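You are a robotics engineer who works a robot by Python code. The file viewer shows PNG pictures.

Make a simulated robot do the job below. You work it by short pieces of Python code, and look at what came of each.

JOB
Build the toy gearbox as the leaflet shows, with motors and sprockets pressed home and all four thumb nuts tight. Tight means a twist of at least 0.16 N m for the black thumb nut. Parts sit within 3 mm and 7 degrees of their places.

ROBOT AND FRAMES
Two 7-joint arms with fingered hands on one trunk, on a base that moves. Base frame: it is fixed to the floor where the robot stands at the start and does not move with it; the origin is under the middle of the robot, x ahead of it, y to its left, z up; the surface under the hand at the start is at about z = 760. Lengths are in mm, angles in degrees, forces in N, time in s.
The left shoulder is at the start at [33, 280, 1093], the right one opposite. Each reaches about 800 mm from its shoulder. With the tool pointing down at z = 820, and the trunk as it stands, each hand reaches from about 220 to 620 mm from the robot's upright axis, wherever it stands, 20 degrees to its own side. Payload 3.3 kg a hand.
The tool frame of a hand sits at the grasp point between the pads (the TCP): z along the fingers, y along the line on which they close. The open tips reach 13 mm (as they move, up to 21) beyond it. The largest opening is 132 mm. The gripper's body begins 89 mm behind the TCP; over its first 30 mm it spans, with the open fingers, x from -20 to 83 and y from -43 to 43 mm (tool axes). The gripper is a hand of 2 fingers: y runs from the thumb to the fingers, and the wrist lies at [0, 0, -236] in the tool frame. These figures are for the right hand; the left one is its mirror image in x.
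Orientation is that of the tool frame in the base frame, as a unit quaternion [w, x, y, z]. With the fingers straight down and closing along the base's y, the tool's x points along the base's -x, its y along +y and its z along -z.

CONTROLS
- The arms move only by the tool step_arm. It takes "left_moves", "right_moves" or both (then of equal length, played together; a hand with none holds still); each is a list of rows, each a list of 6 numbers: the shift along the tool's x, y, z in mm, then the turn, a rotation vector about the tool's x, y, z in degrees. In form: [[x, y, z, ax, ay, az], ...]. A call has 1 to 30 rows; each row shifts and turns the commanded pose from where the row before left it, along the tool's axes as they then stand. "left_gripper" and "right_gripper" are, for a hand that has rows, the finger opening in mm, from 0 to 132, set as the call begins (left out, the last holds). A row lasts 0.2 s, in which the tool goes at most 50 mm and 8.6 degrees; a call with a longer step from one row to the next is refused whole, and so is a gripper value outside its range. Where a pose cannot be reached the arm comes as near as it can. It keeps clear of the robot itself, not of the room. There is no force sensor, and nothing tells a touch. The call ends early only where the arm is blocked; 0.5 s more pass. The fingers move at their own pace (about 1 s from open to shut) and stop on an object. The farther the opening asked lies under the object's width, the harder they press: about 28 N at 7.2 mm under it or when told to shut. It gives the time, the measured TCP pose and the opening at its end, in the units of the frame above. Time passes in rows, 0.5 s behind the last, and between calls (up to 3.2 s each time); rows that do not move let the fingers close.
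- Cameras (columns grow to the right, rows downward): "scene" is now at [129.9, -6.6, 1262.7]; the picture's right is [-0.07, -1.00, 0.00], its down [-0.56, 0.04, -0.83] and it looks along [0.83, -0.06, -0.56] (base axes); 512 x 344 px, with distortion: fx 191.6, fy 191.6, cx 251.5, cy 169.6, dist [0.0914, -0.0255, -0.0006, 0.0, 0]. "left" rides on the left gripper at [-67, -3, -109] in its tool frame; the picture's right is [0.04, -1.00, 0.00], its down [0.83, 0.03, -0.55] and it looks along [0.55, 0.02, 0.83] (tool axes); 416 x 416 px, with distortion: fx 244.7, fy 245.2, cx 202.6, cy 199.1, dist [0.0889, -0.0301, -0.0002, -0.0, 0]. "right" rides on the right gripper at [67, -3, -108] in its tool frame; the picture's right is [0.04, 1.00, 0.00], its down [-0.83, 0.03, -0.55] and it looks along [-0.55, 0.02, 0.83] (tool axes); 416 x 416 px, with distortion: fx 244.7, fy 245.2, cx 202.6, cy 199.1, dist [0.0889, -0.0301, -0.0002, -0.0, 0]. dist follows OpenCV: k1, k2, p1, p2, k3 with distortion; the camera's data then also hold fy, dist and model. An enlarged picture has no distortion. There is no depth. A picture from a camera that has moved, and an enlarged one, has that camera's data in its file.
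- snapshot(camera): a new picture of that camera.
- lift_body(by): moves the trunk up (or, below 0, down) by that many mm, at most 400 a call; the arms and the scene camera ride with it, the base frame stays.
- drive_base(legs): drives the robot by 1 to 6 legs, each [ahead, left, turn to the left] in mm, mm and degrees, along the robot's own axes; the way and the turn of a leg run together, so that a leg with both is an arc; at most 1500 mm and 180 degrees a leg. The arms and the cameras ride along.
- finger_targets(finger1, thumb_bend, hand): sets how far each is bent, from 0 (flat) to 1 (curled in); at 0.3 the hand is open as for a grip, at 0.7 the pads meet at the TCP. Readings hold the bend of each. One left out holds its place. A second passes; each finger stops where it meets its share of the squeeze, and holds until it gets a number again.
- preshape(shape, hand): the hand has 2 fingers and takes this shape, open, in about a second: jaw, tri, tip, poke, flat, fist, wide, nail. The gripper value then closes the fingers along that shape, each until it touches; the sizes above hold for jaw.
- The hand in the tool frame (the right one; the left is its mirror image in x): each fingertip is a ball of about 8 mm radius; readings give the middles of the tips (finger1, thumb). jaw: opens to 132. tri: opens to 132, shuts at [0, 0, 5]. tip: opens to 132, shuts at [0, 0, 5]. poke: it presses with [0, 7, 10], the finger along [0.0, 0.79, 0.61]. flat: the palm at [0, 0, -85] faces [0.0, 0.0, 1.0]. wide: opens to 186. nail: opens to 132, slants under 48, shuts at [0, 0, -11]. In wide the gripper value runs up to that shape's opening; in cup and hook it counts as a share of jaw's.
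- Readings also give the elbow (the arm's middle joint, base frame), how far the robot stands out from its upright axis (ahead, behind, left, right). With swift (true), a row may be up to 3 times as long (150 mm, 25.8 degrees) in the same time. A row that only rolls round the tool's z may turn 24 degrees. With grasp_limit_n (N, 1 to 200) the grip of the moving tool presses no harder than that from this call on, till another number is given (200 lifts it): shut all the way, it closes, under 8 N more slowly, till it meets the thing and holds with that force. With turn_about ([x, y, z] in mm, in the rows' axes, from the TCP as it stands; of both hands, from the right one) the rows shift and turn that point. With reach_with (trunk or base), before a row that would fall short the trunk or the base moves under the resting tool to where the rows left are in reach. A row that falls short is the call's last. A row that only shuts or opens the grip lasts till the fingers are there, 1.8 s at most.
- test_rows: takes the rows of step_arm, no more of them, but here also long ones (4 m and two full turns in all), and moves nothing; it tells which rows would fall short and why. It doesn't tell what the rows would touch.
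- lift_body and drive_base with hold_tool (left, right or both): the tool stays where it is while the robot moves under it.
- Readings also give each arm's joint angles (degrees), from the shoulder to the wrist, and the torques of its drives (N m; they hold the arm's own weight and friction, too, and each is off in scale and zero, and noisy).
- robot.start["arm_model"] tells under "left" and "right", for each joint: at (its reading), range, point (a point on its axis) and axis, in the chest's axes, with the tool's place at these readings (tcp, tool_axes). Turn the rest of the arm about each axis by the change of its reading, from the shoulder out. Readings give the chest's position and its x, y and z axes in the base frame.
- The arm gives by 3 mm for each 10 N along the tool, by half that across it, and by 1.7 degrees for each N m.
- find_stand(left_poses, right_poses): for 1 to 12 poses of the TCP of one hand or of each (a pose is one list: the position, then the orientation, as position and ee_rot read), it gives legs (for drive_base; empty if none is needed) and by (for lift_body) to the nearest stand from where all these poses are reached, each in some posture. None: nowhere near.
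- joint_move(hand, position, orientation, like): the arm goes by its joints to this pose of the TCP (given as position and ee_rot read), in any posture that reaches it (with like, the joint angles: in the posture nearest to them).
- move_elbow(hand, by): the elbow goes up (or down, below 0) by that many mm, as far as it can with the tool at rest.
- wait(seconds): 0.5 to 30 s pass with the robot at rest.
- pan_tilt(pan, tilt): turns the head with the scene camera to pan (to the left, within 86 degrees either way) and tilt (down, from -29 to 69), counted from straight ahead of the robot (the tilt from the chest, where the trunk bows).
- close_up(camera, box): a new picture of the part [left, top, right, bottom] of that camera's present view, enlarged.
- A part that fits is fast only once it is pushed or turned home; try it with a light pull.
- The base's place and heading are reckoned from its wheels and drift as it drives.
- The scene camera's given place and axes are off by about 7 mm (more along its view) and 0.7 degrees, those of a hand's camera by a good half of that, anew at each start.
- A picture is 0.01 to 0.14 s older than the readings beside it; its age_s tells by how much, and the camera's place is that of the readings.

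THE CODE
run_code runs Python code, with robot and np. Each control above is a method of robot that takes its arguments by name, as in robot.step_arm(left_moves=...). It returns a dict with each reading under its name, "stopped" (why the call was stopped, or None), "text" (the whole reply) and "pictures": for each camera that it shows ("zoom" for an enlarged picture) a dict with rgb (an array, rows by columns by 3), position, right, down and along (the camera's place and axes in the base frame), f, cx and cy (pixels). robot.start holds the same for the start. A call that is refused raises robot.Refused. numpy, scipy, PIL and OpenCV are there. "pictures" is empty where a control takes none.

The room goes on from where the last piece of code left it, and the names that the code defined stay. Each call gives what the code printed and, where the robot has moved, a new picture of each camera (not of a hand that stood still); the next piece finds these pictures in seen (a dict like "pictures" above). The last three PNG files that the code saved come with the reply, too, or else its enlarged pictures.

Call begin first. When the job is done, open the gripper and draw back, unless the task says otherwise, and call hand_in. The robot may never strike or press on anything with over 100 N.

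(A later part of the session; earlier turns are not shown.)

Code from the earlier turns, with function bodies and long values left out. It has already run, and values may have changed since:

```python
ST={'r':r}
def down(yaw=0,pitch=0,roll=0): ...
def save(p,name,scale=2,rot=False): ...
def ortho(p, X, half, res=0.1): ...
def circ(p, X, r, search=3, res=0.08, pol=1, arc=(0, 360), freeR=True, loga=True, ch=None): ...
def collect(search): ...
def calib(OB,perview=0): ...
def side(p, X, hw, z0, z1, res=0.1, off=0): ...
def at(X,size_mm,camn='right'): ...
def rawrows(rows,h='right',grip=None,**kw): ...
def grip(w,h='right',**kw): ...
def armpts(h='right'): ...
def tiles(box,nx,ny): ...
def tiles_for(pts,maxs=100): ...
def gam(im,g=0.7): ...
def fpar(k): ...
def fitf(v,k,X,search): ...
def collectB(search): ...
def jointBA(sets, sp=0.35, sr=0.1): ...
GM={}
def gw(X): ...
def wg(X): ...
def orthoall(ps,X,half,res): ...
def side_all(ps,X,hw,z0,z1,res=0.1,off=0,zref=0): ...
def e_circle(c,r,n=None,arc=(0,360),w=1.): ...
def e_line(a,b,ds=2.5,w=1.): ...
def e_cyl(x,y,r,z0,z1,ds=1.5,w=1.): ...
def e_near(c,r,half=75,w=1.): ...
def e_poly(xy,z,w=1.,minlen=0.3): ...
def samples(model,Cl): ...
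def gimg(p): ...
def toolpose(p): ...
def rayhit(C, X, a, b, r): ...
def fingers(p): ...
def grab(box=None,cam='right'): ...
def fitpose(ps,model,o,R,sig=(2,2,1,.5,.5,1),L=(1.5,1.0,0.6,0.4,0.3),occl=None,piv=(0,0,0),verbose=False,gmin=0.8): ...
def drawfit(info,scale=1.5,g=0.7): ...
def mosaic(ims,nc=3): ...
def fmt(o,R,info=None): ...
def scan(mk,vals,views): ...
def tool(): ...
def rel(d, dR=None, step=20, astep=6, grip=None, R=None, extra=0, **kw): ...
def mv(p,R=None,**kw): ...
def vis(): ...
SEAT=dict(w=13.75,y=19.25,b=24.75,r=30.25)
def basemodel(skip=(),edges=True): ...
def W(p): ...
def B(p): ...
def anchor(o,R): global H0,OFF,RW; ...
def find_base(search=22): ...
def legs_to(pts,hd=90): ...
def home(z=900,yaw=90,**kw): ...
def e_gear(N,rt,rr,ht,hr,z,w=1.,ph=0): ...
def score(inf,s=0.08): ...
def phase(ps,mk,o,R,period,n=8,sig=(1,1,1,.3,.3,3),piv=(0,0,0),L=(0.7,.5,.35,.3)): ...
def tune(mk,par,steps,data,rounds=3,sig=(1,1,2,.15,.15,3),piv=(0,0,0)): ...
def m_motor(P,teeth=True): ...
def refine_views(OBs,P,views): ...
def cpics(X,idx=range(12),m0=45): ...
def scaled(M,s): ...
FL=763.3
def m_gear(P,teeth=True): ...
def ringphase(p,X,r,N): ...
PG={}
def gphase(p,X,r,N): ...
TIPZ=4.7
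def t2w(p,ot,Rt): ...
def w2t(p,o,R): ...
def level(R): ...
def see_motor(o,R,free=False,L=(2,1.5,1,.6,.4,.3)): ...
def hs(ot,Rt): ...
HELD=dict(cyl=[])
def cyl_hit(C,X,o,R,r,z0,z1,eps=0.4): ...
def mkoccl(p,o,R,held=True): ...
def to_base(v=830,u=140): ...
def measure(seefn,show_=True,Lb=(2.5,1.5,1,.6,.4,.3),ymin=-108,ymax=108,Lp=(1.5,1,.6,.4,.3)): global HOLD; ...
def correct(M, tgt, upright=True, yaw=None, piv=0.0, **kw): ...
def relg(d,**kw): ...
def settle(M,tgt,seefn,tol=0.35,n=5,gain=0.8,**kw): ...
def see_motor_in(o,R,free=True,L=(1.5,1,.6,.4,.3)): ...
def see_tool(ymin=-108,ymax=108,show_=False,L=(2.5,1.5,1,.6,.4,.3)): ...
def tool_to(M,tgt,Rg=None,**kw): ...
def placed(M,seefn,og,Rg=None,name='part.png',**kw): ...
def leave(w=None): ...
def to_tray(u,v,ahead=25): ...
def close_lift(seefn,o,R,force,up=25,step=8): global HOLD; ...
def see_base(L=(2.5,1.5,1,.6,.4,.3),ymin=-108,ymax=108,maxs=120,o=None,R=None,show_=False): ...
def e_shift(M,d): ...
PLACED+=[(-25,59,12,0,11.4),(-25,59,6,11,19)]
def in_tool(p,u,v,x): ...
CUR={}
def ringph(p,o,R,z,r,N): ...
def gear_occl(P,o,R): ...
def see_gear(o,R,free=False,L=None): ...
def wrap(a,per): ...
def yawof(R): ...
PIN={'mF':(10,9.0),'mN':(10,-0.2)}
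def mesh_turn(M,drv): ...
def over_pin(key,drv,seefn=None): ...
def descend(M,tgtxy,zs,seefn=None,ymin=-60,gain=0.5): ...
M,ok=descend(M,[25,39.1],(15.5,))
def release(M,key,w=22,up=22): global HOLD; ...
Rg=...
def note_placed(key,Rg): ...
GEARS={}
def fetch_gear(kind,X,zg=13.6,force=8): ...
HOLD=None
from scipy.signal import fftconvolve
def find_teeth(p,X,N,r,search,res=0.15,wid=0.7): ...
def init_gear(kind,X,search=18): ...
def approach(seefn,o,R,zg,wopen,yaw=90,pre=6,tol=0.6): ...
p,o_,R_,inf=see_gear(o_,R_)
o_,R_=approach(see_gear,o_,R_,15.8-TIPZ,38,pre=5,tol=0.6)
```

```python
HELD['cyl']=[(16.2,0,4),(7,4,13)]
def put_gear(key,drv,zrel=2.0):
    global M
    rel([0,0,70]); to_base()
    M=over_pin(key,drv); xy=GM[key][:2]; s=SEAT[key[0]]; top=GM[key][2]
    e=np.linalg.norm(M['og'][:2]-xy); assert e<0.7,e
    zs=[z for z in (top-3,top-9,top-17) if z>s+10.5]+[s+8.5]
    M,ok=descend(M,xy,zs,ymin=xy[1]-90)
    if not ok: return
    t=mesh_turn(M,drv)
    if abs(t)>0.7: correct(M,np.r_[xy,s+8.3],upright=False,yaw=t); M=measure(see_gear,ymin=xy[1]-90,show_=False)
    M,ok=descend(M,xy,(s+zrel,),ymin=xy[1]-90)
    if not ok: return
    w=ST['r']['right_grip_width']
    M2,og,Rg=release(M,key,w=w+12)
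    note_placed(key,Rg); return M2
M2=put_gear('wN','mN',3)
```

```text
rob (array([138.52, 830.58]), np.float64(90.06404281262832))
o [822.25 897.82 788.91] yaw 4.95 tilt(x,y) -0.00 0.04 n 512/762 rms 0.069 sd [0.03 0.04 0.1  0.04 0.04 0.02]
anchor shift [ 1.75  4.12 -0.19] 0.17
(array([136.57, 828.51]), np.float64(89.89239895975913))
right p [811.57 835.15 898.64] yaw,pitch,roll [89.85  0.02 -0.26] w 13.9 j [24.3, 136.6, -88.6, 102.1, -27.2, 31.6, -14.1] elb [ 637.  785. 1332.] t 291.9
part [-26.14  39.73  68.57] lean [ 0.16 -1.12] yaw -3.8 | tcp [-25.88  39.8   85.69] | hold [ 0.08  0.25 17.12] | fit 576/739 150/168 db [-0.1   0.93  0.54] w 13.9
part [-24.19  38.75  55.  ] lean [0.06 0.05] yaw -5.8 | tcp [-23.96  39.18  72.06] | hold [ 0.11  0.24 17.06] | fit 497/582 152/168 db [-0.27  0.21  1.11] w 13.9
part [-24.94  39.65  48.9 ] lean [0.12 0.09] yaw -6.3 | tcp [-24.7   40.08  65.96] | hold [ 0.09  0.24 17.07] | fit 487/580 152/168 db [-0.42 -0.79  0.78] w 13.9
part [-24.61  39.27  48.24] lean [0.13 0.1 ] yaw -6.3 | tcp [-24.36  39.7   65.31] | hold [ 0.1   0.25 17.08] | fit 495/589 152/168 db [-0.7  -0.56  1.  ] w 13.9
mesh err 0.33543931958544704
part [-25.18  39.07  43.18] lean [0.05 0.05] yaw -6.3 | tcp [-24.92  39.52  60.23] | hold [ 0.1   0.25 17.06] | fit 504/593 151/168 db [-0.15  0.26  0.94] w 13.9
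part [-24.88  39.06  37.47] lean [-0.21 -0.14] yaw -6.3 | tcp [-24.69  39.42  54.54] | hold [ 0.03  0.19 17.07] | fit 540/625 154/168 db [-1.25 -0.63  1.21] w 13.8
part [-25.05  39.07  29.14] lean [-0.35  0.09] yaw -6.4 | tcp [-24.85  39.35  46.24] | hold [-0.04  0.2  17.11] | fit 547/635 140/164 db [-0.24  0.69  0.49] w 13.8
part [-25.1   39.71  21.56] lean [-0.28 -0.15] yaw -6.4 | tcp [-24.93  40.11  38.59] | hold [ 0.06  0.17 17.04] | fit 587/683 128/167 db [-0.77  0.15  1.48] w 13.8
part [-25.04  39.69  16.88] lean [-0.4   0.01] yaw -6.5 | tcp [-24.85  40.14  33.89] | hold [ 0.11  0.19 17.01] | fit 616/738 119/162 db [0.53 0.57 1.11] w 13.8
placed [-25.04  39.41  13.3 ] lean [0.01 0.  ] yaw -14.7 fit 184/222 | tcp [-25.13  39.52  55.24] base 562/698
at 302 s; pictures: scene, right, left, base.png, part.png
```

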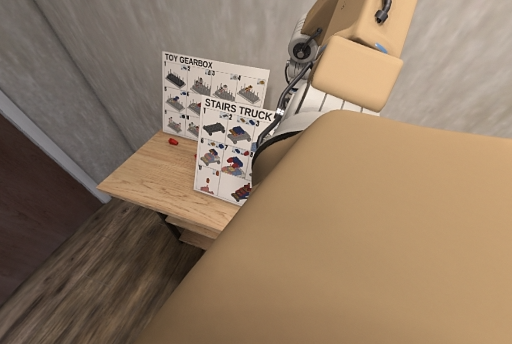

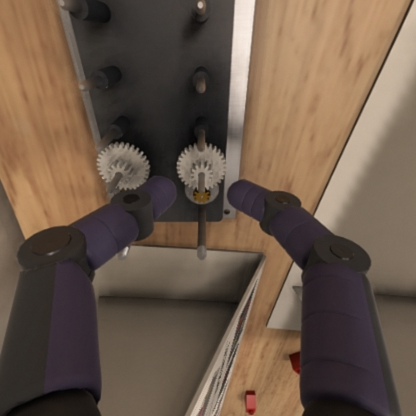

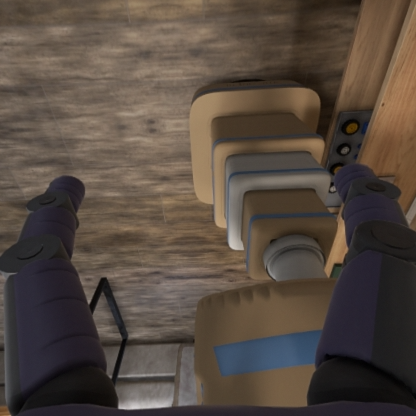

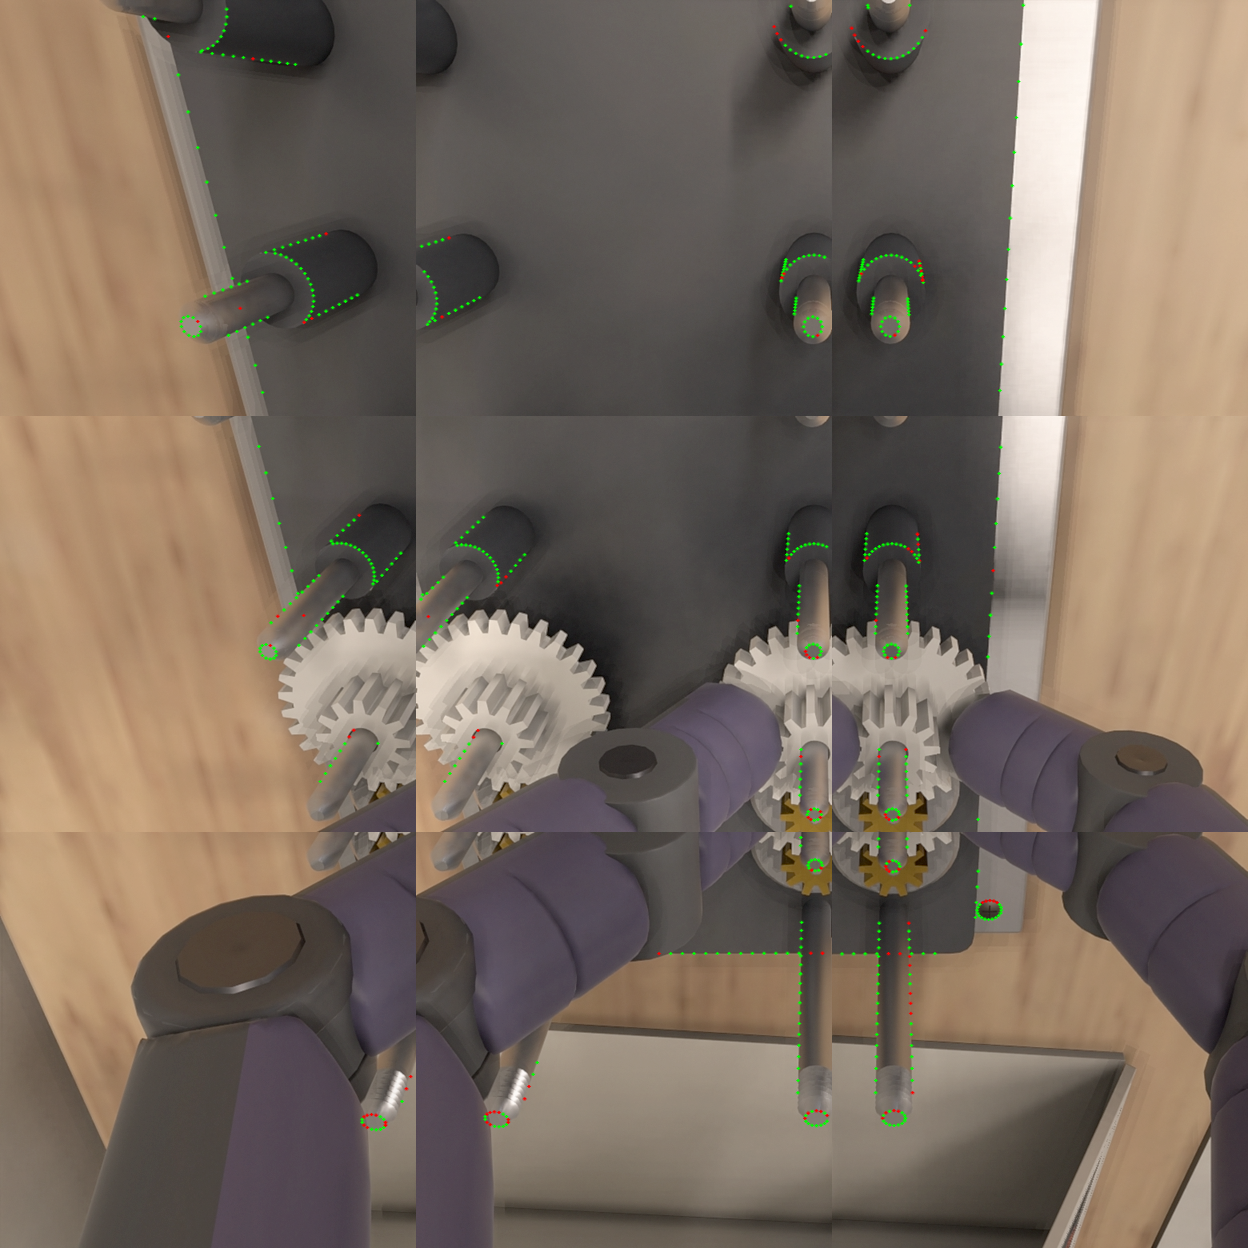

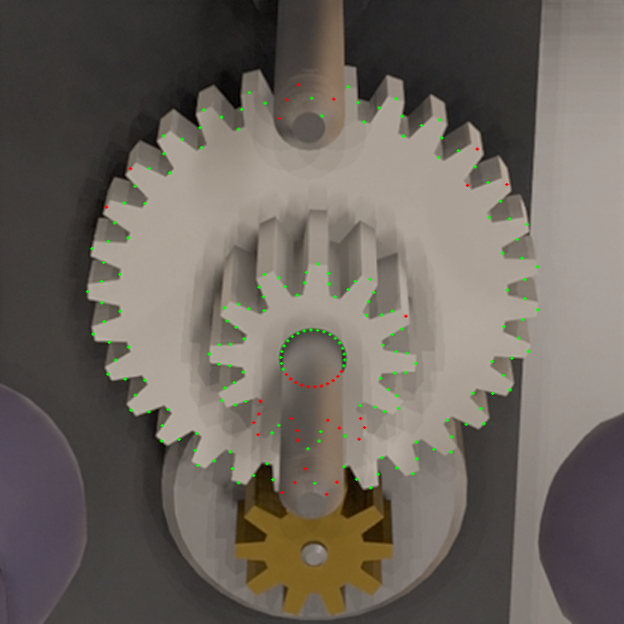

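```python
def fetch_gear(kind,X,ztcp=15.8,force=6,wopen=None):
    c=to_tray(*X); o,R=init_gear(kind,X); P=CUR['P']; wopen=wopen or P['N']+6
    mv(o+[0,0,45 if kind!='r' else 55],down(90),grip=wopen)
    p,o,R,inf=see_gear(o,R); print(fmt(o,R,inf),inf['sc']); assert inf['sc']>.4
    o,R=approach(see_gear,o,R,ztcp-TIPZ,wopen,pre=4,tol=0.6)
    q=close_lift(see_gear,o,R,force,up=12,step=4)
    P=CUR['P']; HELD['cyl']=[(P['N']/2+1.2,0,4),(7,4,P['zt'])]
    assert q>.55 and abs(HOLD[0][2]-ztcp)<3 and ST['r']['right_grip_width']>3,'pick failed'
leave()
fetch_gear('y',(686,331))
```

```text
rob (array([ 14.76, 309.37]), np.float64(90.19239895975915))
right p [687.65 327.88 900.24] yaw,pitch,roll [90.36 -0.    0.  ] w 27.2 j [24.5, 136.5, -87.1, 102.4, -28.9, 31.5, -13.8] elb [ 518.  269. 1332.] t 308.5
found [687.2 332.8 767.3] 0.444 0.022
o [687.08 331.84 765.91] yaw -3.86 tilt(x,y) -0.06 -0.00 n 245/246 rms 0.043 sd [0.03 0.14 0.28 0.11 0.11 0.12] 0.8490668633469721
  err [-0.21 -1.62 -3.5 ] 245/246
  err [0.36 0.59 0.07] 244/246
  err [ 0.37  0.33 -0.08] 245/246
  w 15.0 [[-0.6, 19.2, 5.6], [-0.5, -15.6, 5.0]]
  in tool [-0.25 -0.48 17.36] lean(x,y) -0.83 -0.11 186/191
  in tool [-0.37 -1.07 16.83] lean(x,y) 0.99 -0.09 186/191 18.0
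at 315 s; pictures: scene, right, left, pick.png
```

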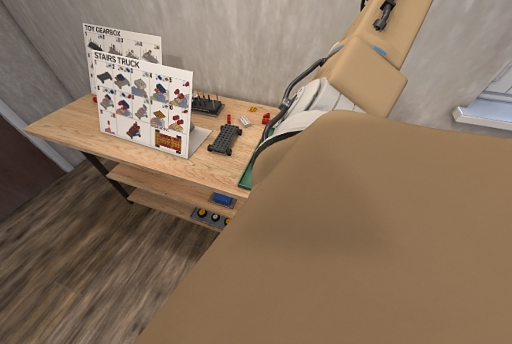

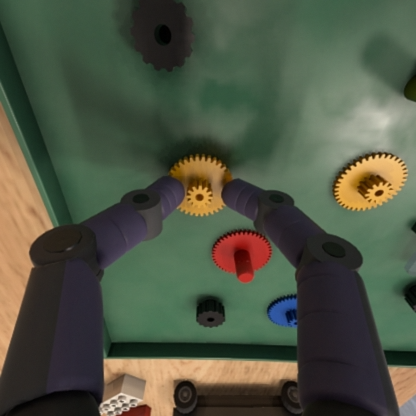

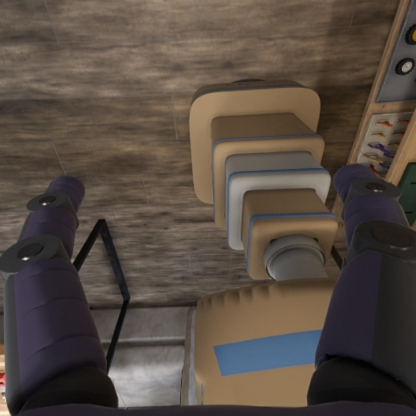

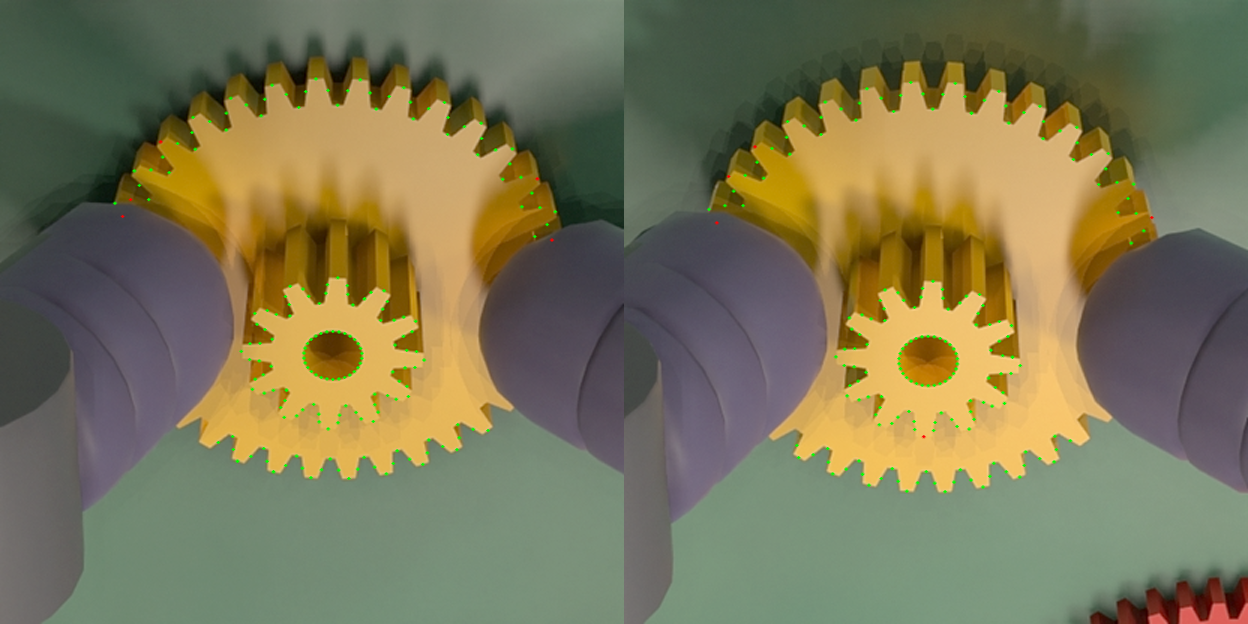

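```python
M2=put_gear('yF','wF',3)
```

```text
rob (array([136.6 , 835.02]), np.float64(90.49239895975914))
o [820.97 893.9  790.27] yaw 4.77 tilt(x,y) 0.01 -0.07 n 512/705 rms 0.066 sd [0.03 0.04 0.09 0.03 0.04 0.02]
anchor shift [0.47 0.2  1.17] -0.01
(array([136.14, 834.65]), np.float64(90.50667851504502))
right p [809.73 850.11 897.57] yaw,pitch,roll [90.27 -0.17  0.19] w 18.0 j [24.2, 136.3, -87.8, 102.0, -28.0, 31.8, -13.8] elb [ 638.  796. 1331.] t 321.2
part [26.05 16.5  67.59] lean [ 0.43 -3.8 ] yaw -3.8 | tcp [24.99 15.96 84.5 ] | hold [-0.52 -1.13 16.91] | fit 474/550 182/192 db [ 1.47  0.07 -0.01] w 18.0
part [24.47 15.41 55.1 ] lean [ 0.12 -0.05] yaw -3.4 | tcp [23.29 15.94 72.08] | hold [-0.57 -1.1  16.99] | fit 438/508 178/192 db [ 0.67 -0.39 -0.45] w 18.0
part [25.82 15.92 49.06] lean [-0.07 -0.08] yaw -3.5 | tcp [24.6  16.46 66.06] | hold [-0.57 -1.14 17.01] | fit 466/538 178/192 db [ 0.92  0.26 -0.09] w 18.0
part [24.49 14.84 48.27] lean [-0.09 -0.24] yaw -3.4 | tcp [23.27 15.34 65.26] | hold [-0.61 -1.12 17.  ] | fit 452/533 176/192 db [-0.9   0.34 -0.96] w 18.0
part [24.79 14.67 47.31] lean [ 0.03 -0.15] yaw -3.4 | tcp [23.59 15.22 64.26] | hold [-0.55 -1.11 16.95] | fit 457/538 176/192 db [-0.66  0.97  0.59] w 18.0
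mesh err 0.11221671654696763
part [25.11 14.77 43.68] lean [0.2  0.18] yaw -3.3 | tcp [23.96 15.29 60.83] | hold [-0.59 -1.07 17.15] | fit 486/572 175/192 db [-0.52 -0.81 -0.39] w 18.0
part [25.19 14.66 37.11] lean [-0.29  0.61] yaw -3.4 | tcp [23.91 15.25 54.19] | hold [-0.51 -1.2  17.09] | fit 529/605 180/192 db [ 0.38 -0.75  0.4 ] w 17.9
part [24.91 14.67 27.49] lean [-0.11  0.83] yaw -3.2 | tcp [23.69 15.2  44.69] | hold [-0.57 -1.13 17.2 ] | fit 570/658 164/192 db [0.37 1.   0.05] w 17.9
part [25.12 15.41 22.43] lean [-0.32  0.59] yaw -3.4 | tcp [23.9  15.95 39.56] | hold [-0.58 -1.13 17.14] | fit 592/683 166/192 db [ 1.04  0.28 -1.13] w 17.9
placed [24.89 15.09 19.05] lean [0.06 0.43] yaw -6.4 fit 210/246 | tcp [23.86 15.64 61.32] base 537/657
at 330 s; pictures: scene, right, left, base.png, part.png
```

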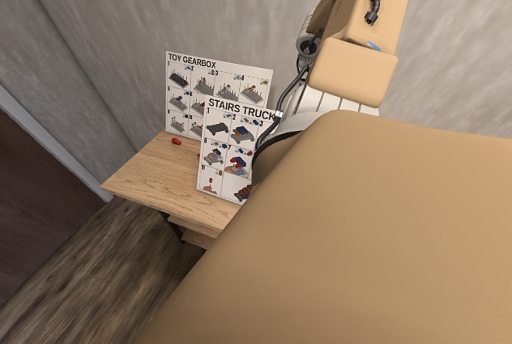

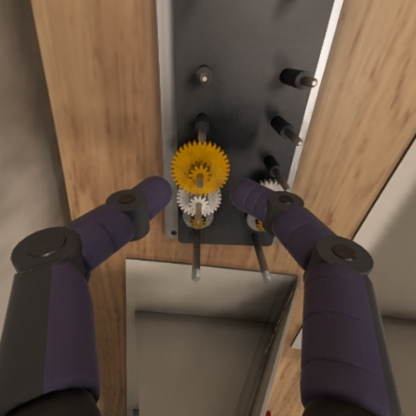

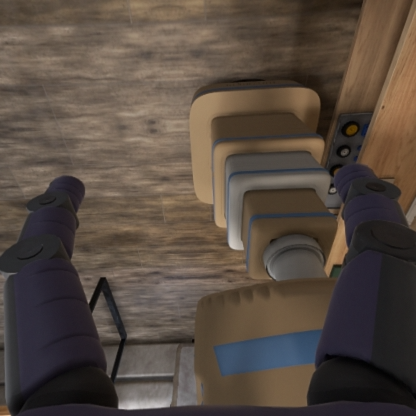

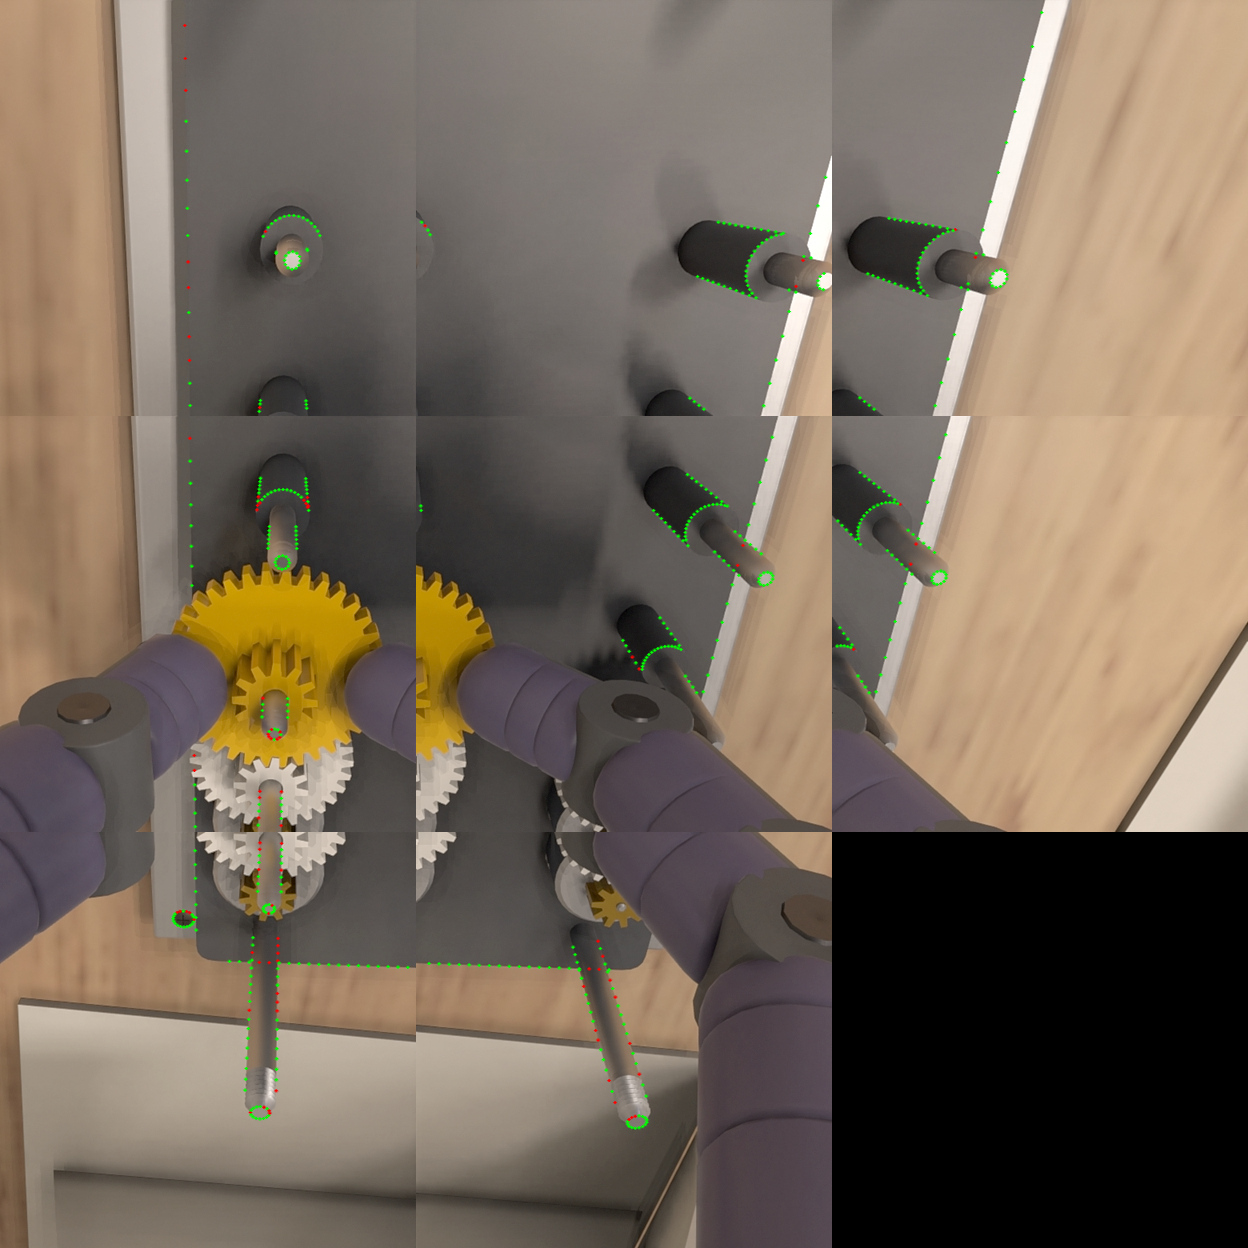

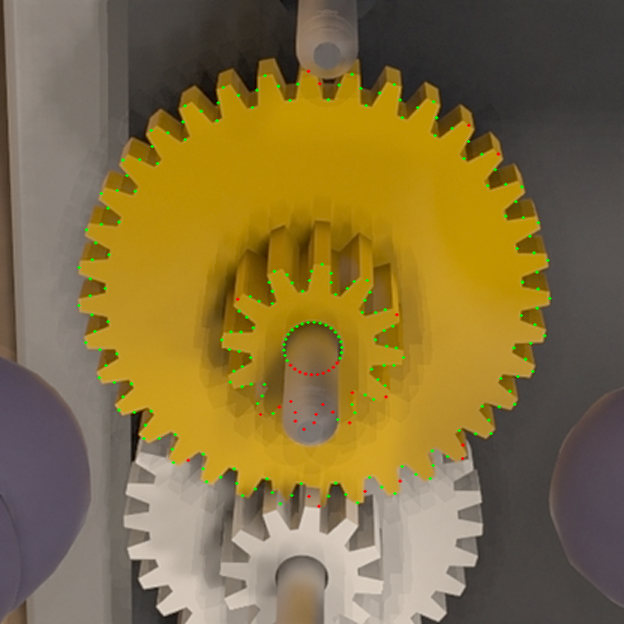

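```python
leave()
fetch_gear('y',(587,332))
M2=put_gear('yN','wN',3)
```

```text
rob (array([-87.75, 300.11]), np.float64(90.00667851504502))
right p [591.49 319.19 898.47] yaw,pitch,roll [90.38 -0.26 -0.02] w 30.2 j [24.3, 135.9, -86.0, 101.8, -29.7, 31.4, -13.9] elb [ 418.  258. 1328.] t 336.5
found [587.6  328.85 767.3 ] 0.418 0.021
o [587.02 327.92 763.48] yaw 1.80 tilt(x,y) -0.08 0.01 n 244/246 rms 0.046 sd [0.03 0.14 0.27 0.11 0.11 0.12] 0.8423840923072126
  err [ 0.88  1.02 -2.75] 243/246
  err [ 0.22 -0.04  0.27] 243/246
  w 20.9 [[0.0, 21.4, 4.5], [0.4, -15.8, 4.6]]
  in tool [ 0.07  0.15 16.3 ] lean(x,y) -0.68 -0.30 188/194
  in tool [-0.09 -0.71 16.81] lean(x,y) 0.73 -0.25 185/193 18.5
rob (array([136.35, 831.34]), np.float64(90.50667851504502))
o [817.27 891.16 788.41] yaw 4.92 tilt(x,y) -0.13 0.00 n 491/660 rms 0.070 sd [0.03 0.04 0.09 0.03 0.04 0.02]
anchor shift [-3.23 -2.54 -0.69] 0.14
(array([139.43, 835.54]), np.float64(90.3661807439299))
right p [813.13 849.   901.66] yaw,pitch,roll [90.49  0.19  0.17] w 18.5 j [24.5, 136.5, -87.3, 102.0, -28.6, 32.0, -14.3] elb [ 640.  788. 1330.] t 349.2
part [-24.82  16.01  68.51] lean [ 0.44 -2.  ] yaw 1.1 | tcp [-25.59  15.77  85.41] | hold [-0.16 -0.79 16.9 ] | fit 403/498 183/193 db [-2.88 -0.8  -0.47] w 18.2
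part [-25.21  14.6   54.4 ] lean [0.33 0.86] yaw 6.3 | tcp [-26.04  14.99  71.43] | hold [-0.14 -0.75 17.04] | fit 599/732 184/194 db [-0.81 -1.36  1.22] w 18.2
part [-24.17  15.64  49.32] lean [-0.39 -0.23] yaw 5.7 | tcp [-25.19  15.72  66.32] | hold [-0.18 -0.77 17.01] | fit 556/688 185/193 db [-0.97 -0.53  1.45] w 18.2
part [-25.12  15.04  47.81] lean [-0.15  0.  ] yaw 5.8 | tcp [-26.1   15.15  64.87] | hold [-0.16 -0.73 17.07] | fit 556/697 183/194 db [-1.09 -1.13  0.78] w 18.2
mesh err 0.20437016769496097
part [-24.75  15.14  42.9 ] lean [-0.25  0.11] yaw 5.7 | tcp [-25.73  15.3   59.9 ] | hold [-0.12 -0.72 17.02] | fit 543/674 181/193 db [-1.7   0.11  0.2 ] w 18.2
part [-24.71  15.21  37.46] lean [-0.62  0.76] yaw 5.5 | tcp [-25.67  15.41  54.47] | hold [-0.08 -0.7  17.02] | fit 573/698 177/192 db [-0.4  -1.42  0.64] w 18.2
part [-24.97  15.28  27.15] lean [-0.27  0.37] yaw 5.8 | tcp [-26.11  15.41  44.24] | hold [-0.12 -0.88 17.11] | fit 651/837 170/192 db [-0.83 -1.2   0.12] w 18.2
part [-24.76  15.23  21.97] lean [-0.31  0.33] yaw 5.7 | tcp [-25.87  15.32  39.1 ] | hold [-0.16 -0.85 17.14] | fit 611/818 159/194 db [-0.84 -0.21  0.15] w 18.2
placed [-24.95  15.22  19.12] lean [-0.07  0.57] yaw 5.0 fit 211/246 | tcp [-25.81  16.04  60.99] base 653/871
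at 358 s; pictures: scene, right, left, pick.png, base.png, part.png
```

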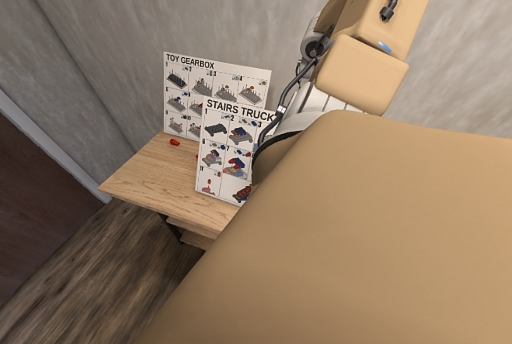

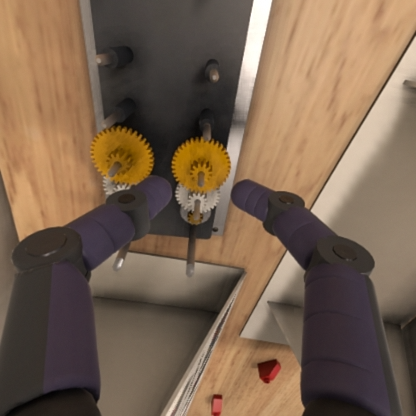

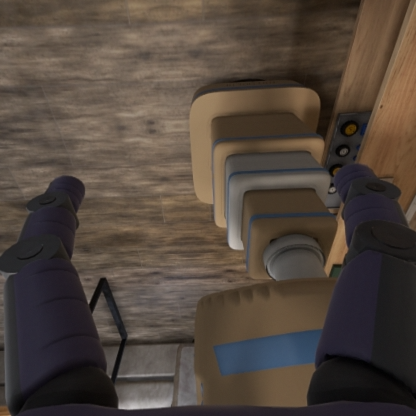

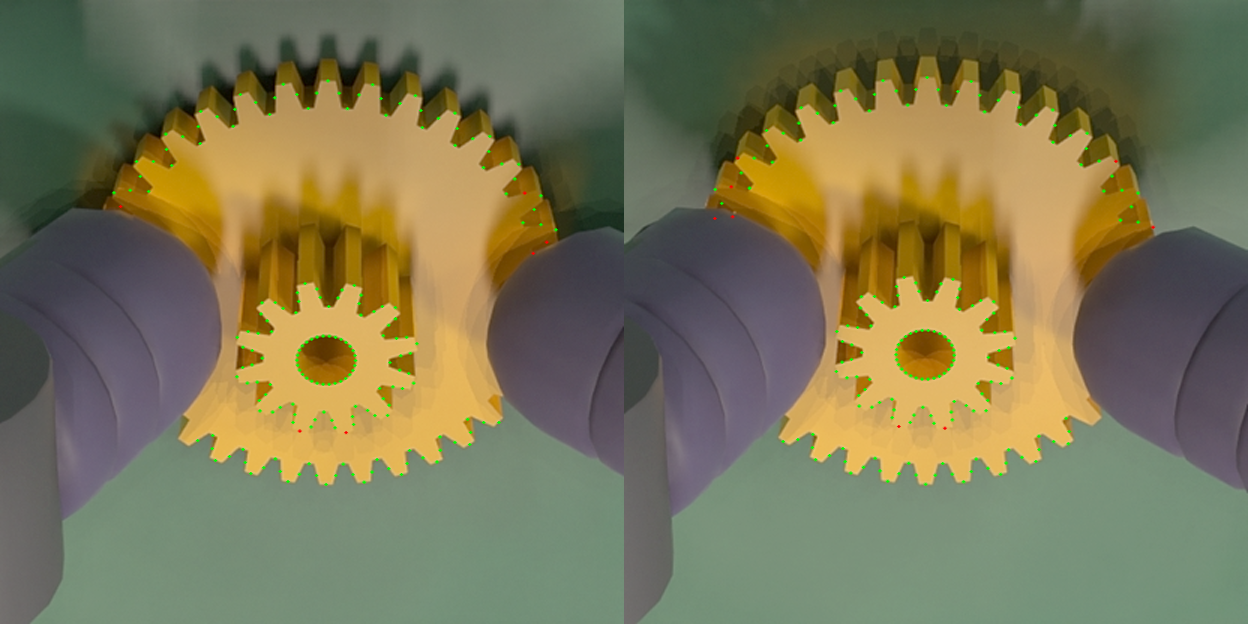

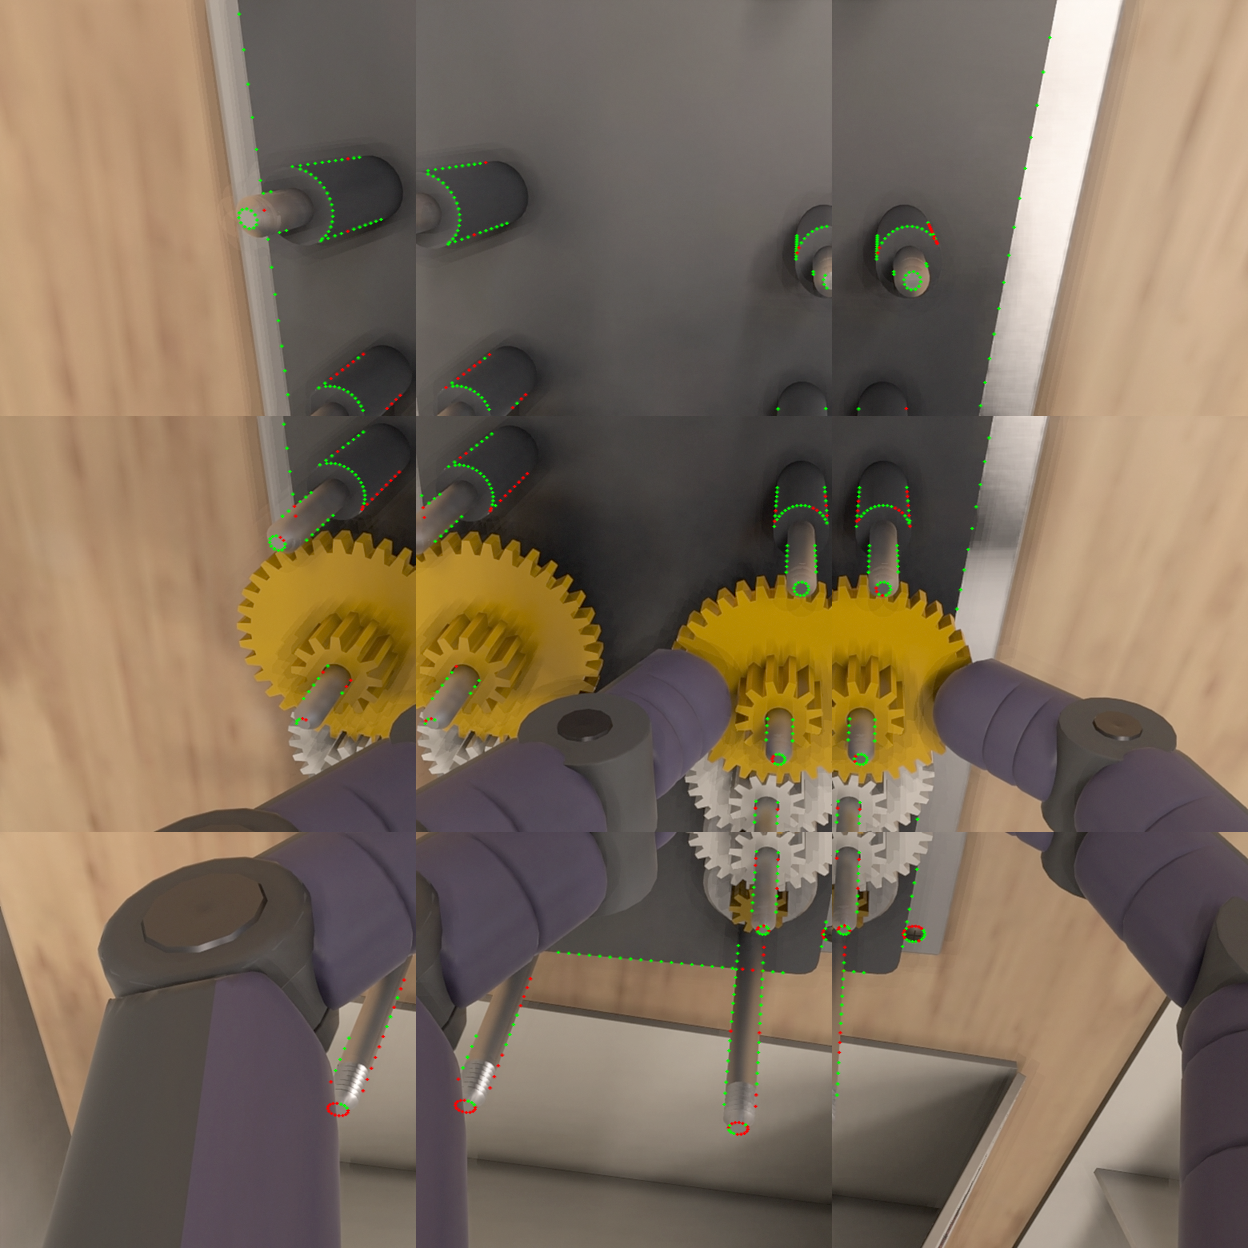

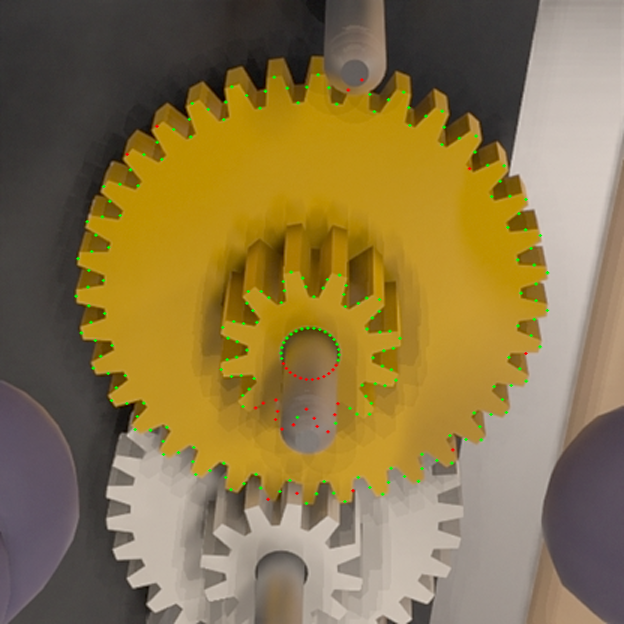

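```python
leave()
fetch_gear('b',(599,464))
M2=put_gear('bF','yF',3)
```

```text
rob (array([-79.93, 438.91]), np.float64(89.56618074392989))
right p [598.89 459.35 903.66] yaw,pitch,roll [90.34  0.11 -0.04] w 30.3 j [24.1, 136.2, -85.5, 101.4, -29.8, 32.3, -14.0] elb [ 423.  396. 1332.] t 363.7
found [599.6  466.55 767.3 ] 0.416 0.02
o [599.18 465.44 764.99] yaw -0.49 tilt(x,y) 0.05 0.04 n 260/270 rms 0.052 sd [0.03 0.11 0.21 0.11 0.11 0.09] 0.804115411450737
  err [-0.88  1.9  -5.8 ] 259/270
  err [ 0.6  -0.22 -0.5 ] 259/270
  err [0.2  0.48 0.07] 261/270
  w 19.5 [[-0.1, 21.5, 6.0], [0.2, -18.8, 6.7]]
  in tool [-0.43 -0.12 17.65] lean(x,y) 0.11 0.12 202/214
  in tool [-0.58 -0.37 17.33] lean(x,y) 2.11 0.16 198/215 22.0
rob (array([138.85, 834.04]), np.float64(90.2661807439299))
o [818.94 898.78 790.07] yaw 4.94 tilt(x,y) -0.07 -0.02 n 478/638 rms 0.067 sd [0.03 0.04 0.09 0.03 0.04 0.02]
anchor shift [-1.56  5.08  0.97] 0.16
(array([140.23, 830.84]), np.float64(90.10732247317151))
right p [817.08 846.49 898.08] yaw,pitch,roll [90.29 -0.11  0.04] w 22.0 j [24.8, 136.4, -87.6, 101.9, -28.8, 31.7, -14.2] elb [ 645.  790. 1329.] t 376.4
part [ 24.83 -12.58  67.5 ] lean [-0.22 -5.02] yaw -0.2 | tcp [ 24.41 -13.25  84.9 ] | hold [-0.72 -0.37 17.4 ] | fit 536/689 186/217 db [ 0.39 -1.58 -0.85] w 22.0
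part [ 25.09 -12.07  55.39] lean [ 0.2  -0.04] yaw 0.9 | tcp [ 24.79 -11.24  72.82] | hold [-0.75 -0.4  17.43] | fit 644/802 180/217 db [-1.3   0.57  0.14] w 22.0
part [ 24.47 -11.14  49.75] lean [-0.16 -0.35] yaw 1.0 | tcp [ 24.05 -10.36  67.12] | hold [-0.75 -0.37 17.38] | fit 687/839 182/217 db [-0.33 -0.74 -1.12] w 22.0
part [ 24.95 -12.26  47.83] lean [-0.19 -0.44] yaw 0.9 | tcp [ 24.53 -11.48  65.19] | hold [-0.75 -0.39 17.37] | fit 686/857 182/217 db [-0.12 -0.56 -0.3 ] w 22.0
mesh err 0.035680903098668004
part [ 25.36 -11.8   42.66] lean [-0.24 -0.72] yaw 0.9 | tcp [ 24.94 -11.03  60.05] | hold [-0.76 -0.39 17.39] | fit 722/882 182/217 db [ 0.48  0.58 -0.93] w 22.0
part [ 25.31 -11.56  37.88] lean [-0.53 -0.35] yaw 0.9 | tcp [ 25.05 -10.81  55.32] | hold [-0.8  -0.21 17.45] | fit 747/906 187/217 db [ 0.46 -0.09 -1.39] w 21.8
part [ 25.24 -11.49  34.05] lean [-0.53 -0.18] yaw 0.9 | tcp [ 25.03 -10.65  51.36] | hold [-0.71 -0.17 17.31] | fit 747/914 191/217 db [-0.42 -0.07 -0.85] w 21.8
part [ 24.86 -11.49  27.2 ] lean [-0.62 -0.48] yaw 1.0 | tcp [ 24.53 -10.69  44.52] | hold [-0.73 -0.28 17.33] | fit 650/798 181/217 db [-0.73 -0.09 -0.5 ] w 22.0
placed [ 25.15 -11.72  24.67] lean [-0.01 -0.23] yaw -0.9 fit 223/270 | tcp [ 24.62 -11.11  66.26] base 564/878
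at 385 s; pictures: scene, right, pick.png, base.png, part.png
```

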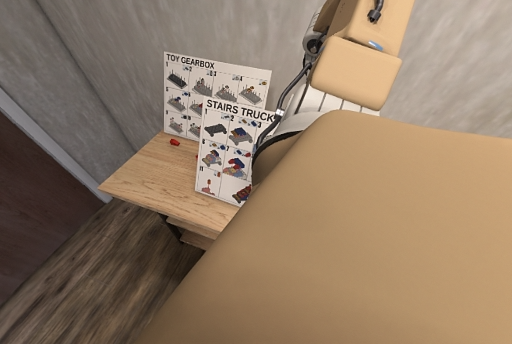

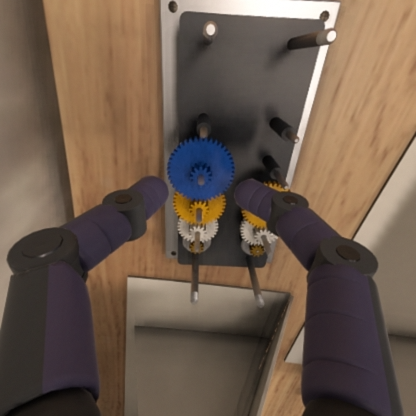

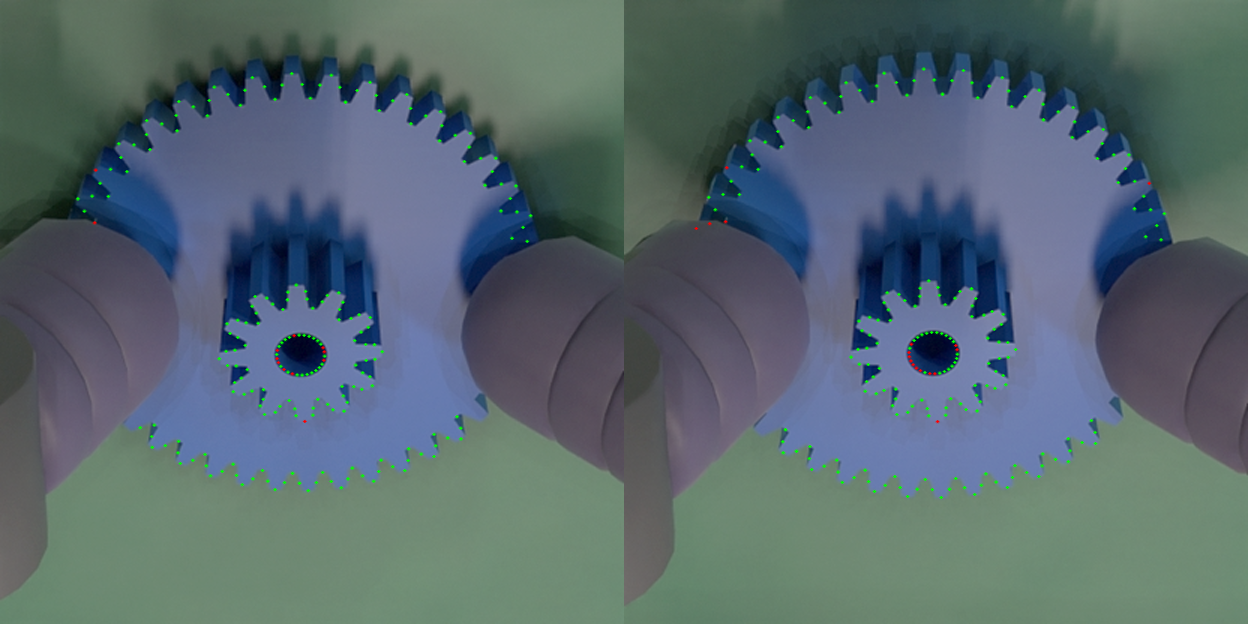

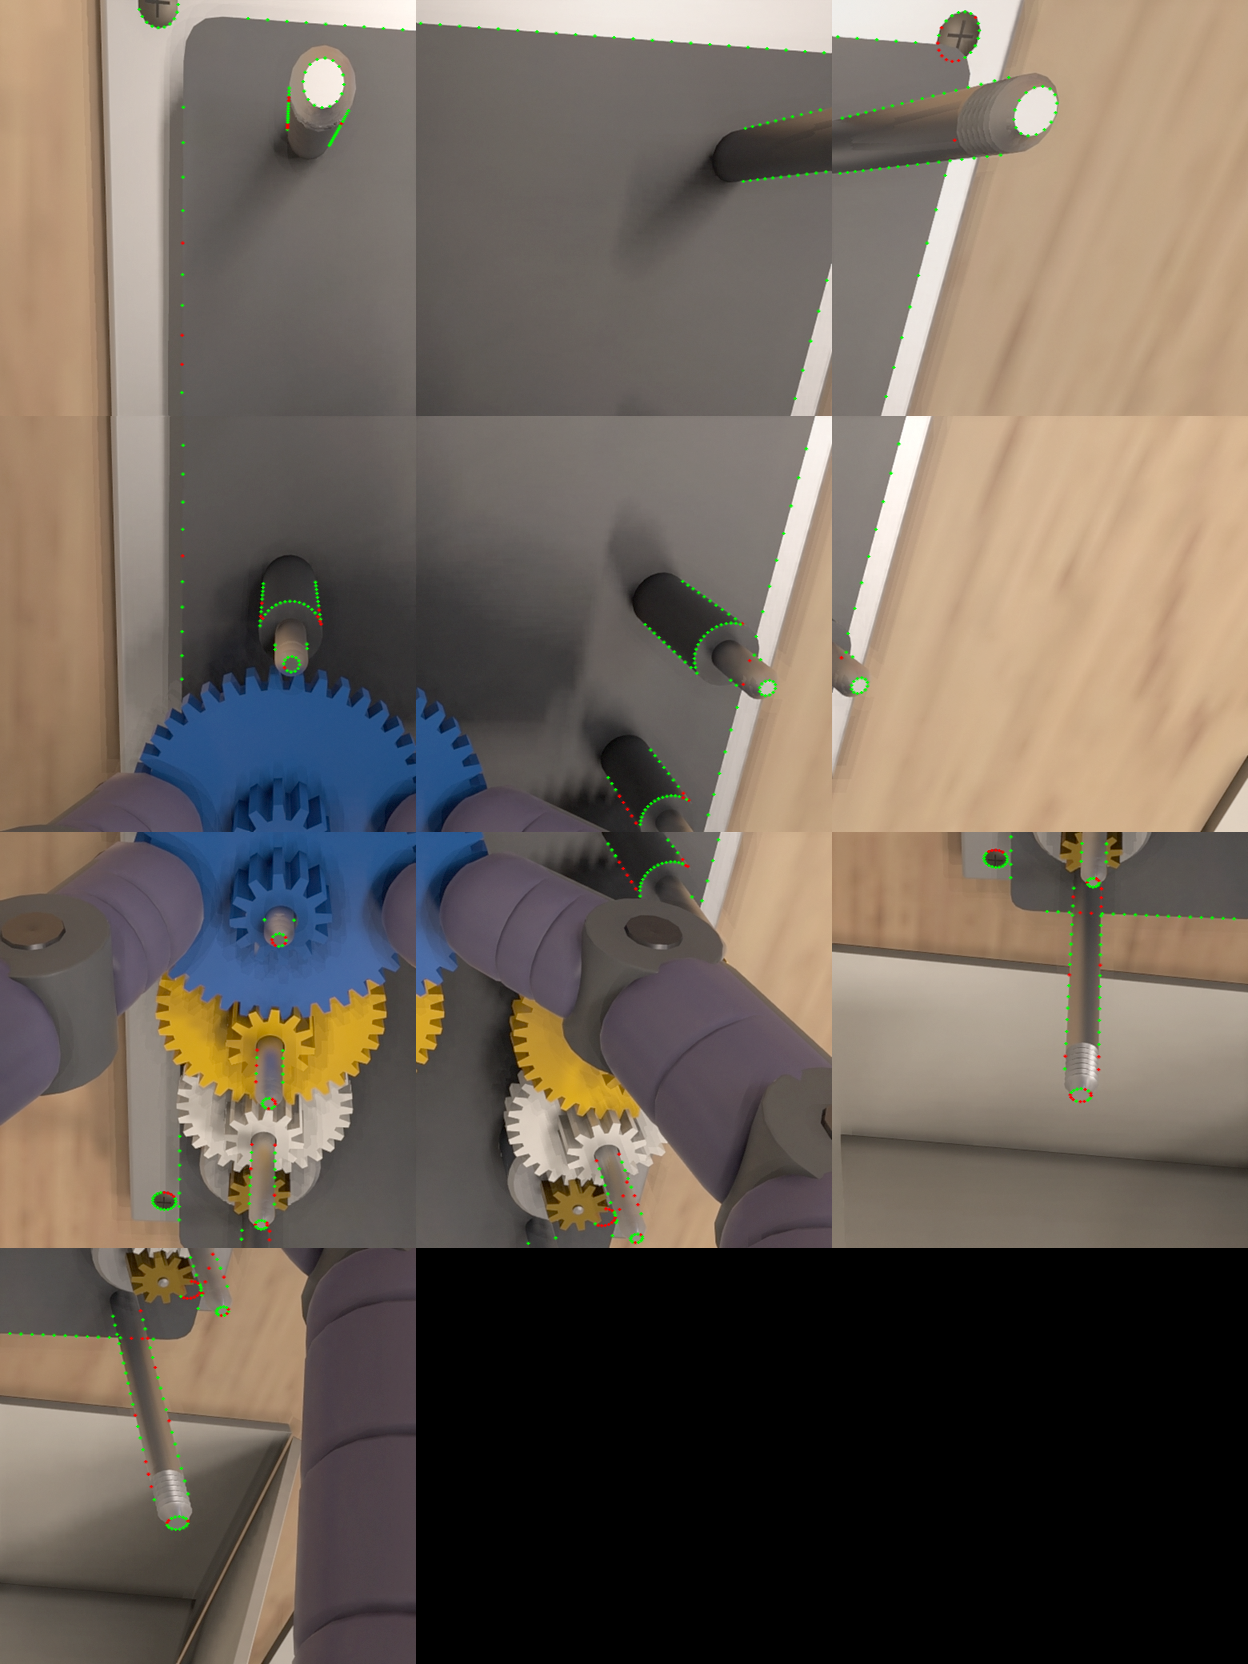

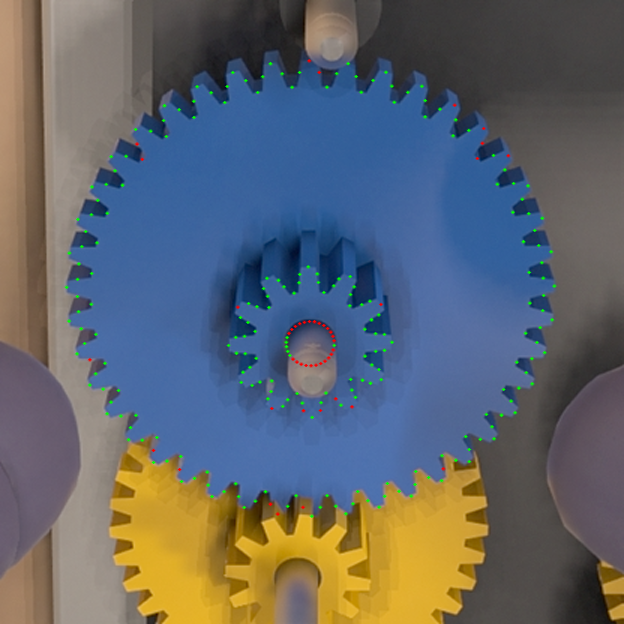

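```python
SHOWB=False
_see_base=see_base
def see_base(**kw):
    kw['show_']=kw.get('show_',False) and SHOWB
    return _see_base(**kw)
leave()
c=to_tray(560,120)
ps=tiles([40,0,400,200],3,2)
im=orthoall(ps,[600,200,FL+4],200,0.35); save(im,'a.png',1)
```

```text
rob (array([-108.58,   85.14]), np.float64(90.00732247317151))
right p [568.04 101.15 899.88] yaw,pitch,roll [90.29  0.04  0.11] w 33.8 j [25.6, 136.5, -87.6, 101.5, -29.7, 32.1, -15.1] elb [ 393.   42. 1331.] t 391.8
at 392 s; pictures: scene, right, left, a.png
```

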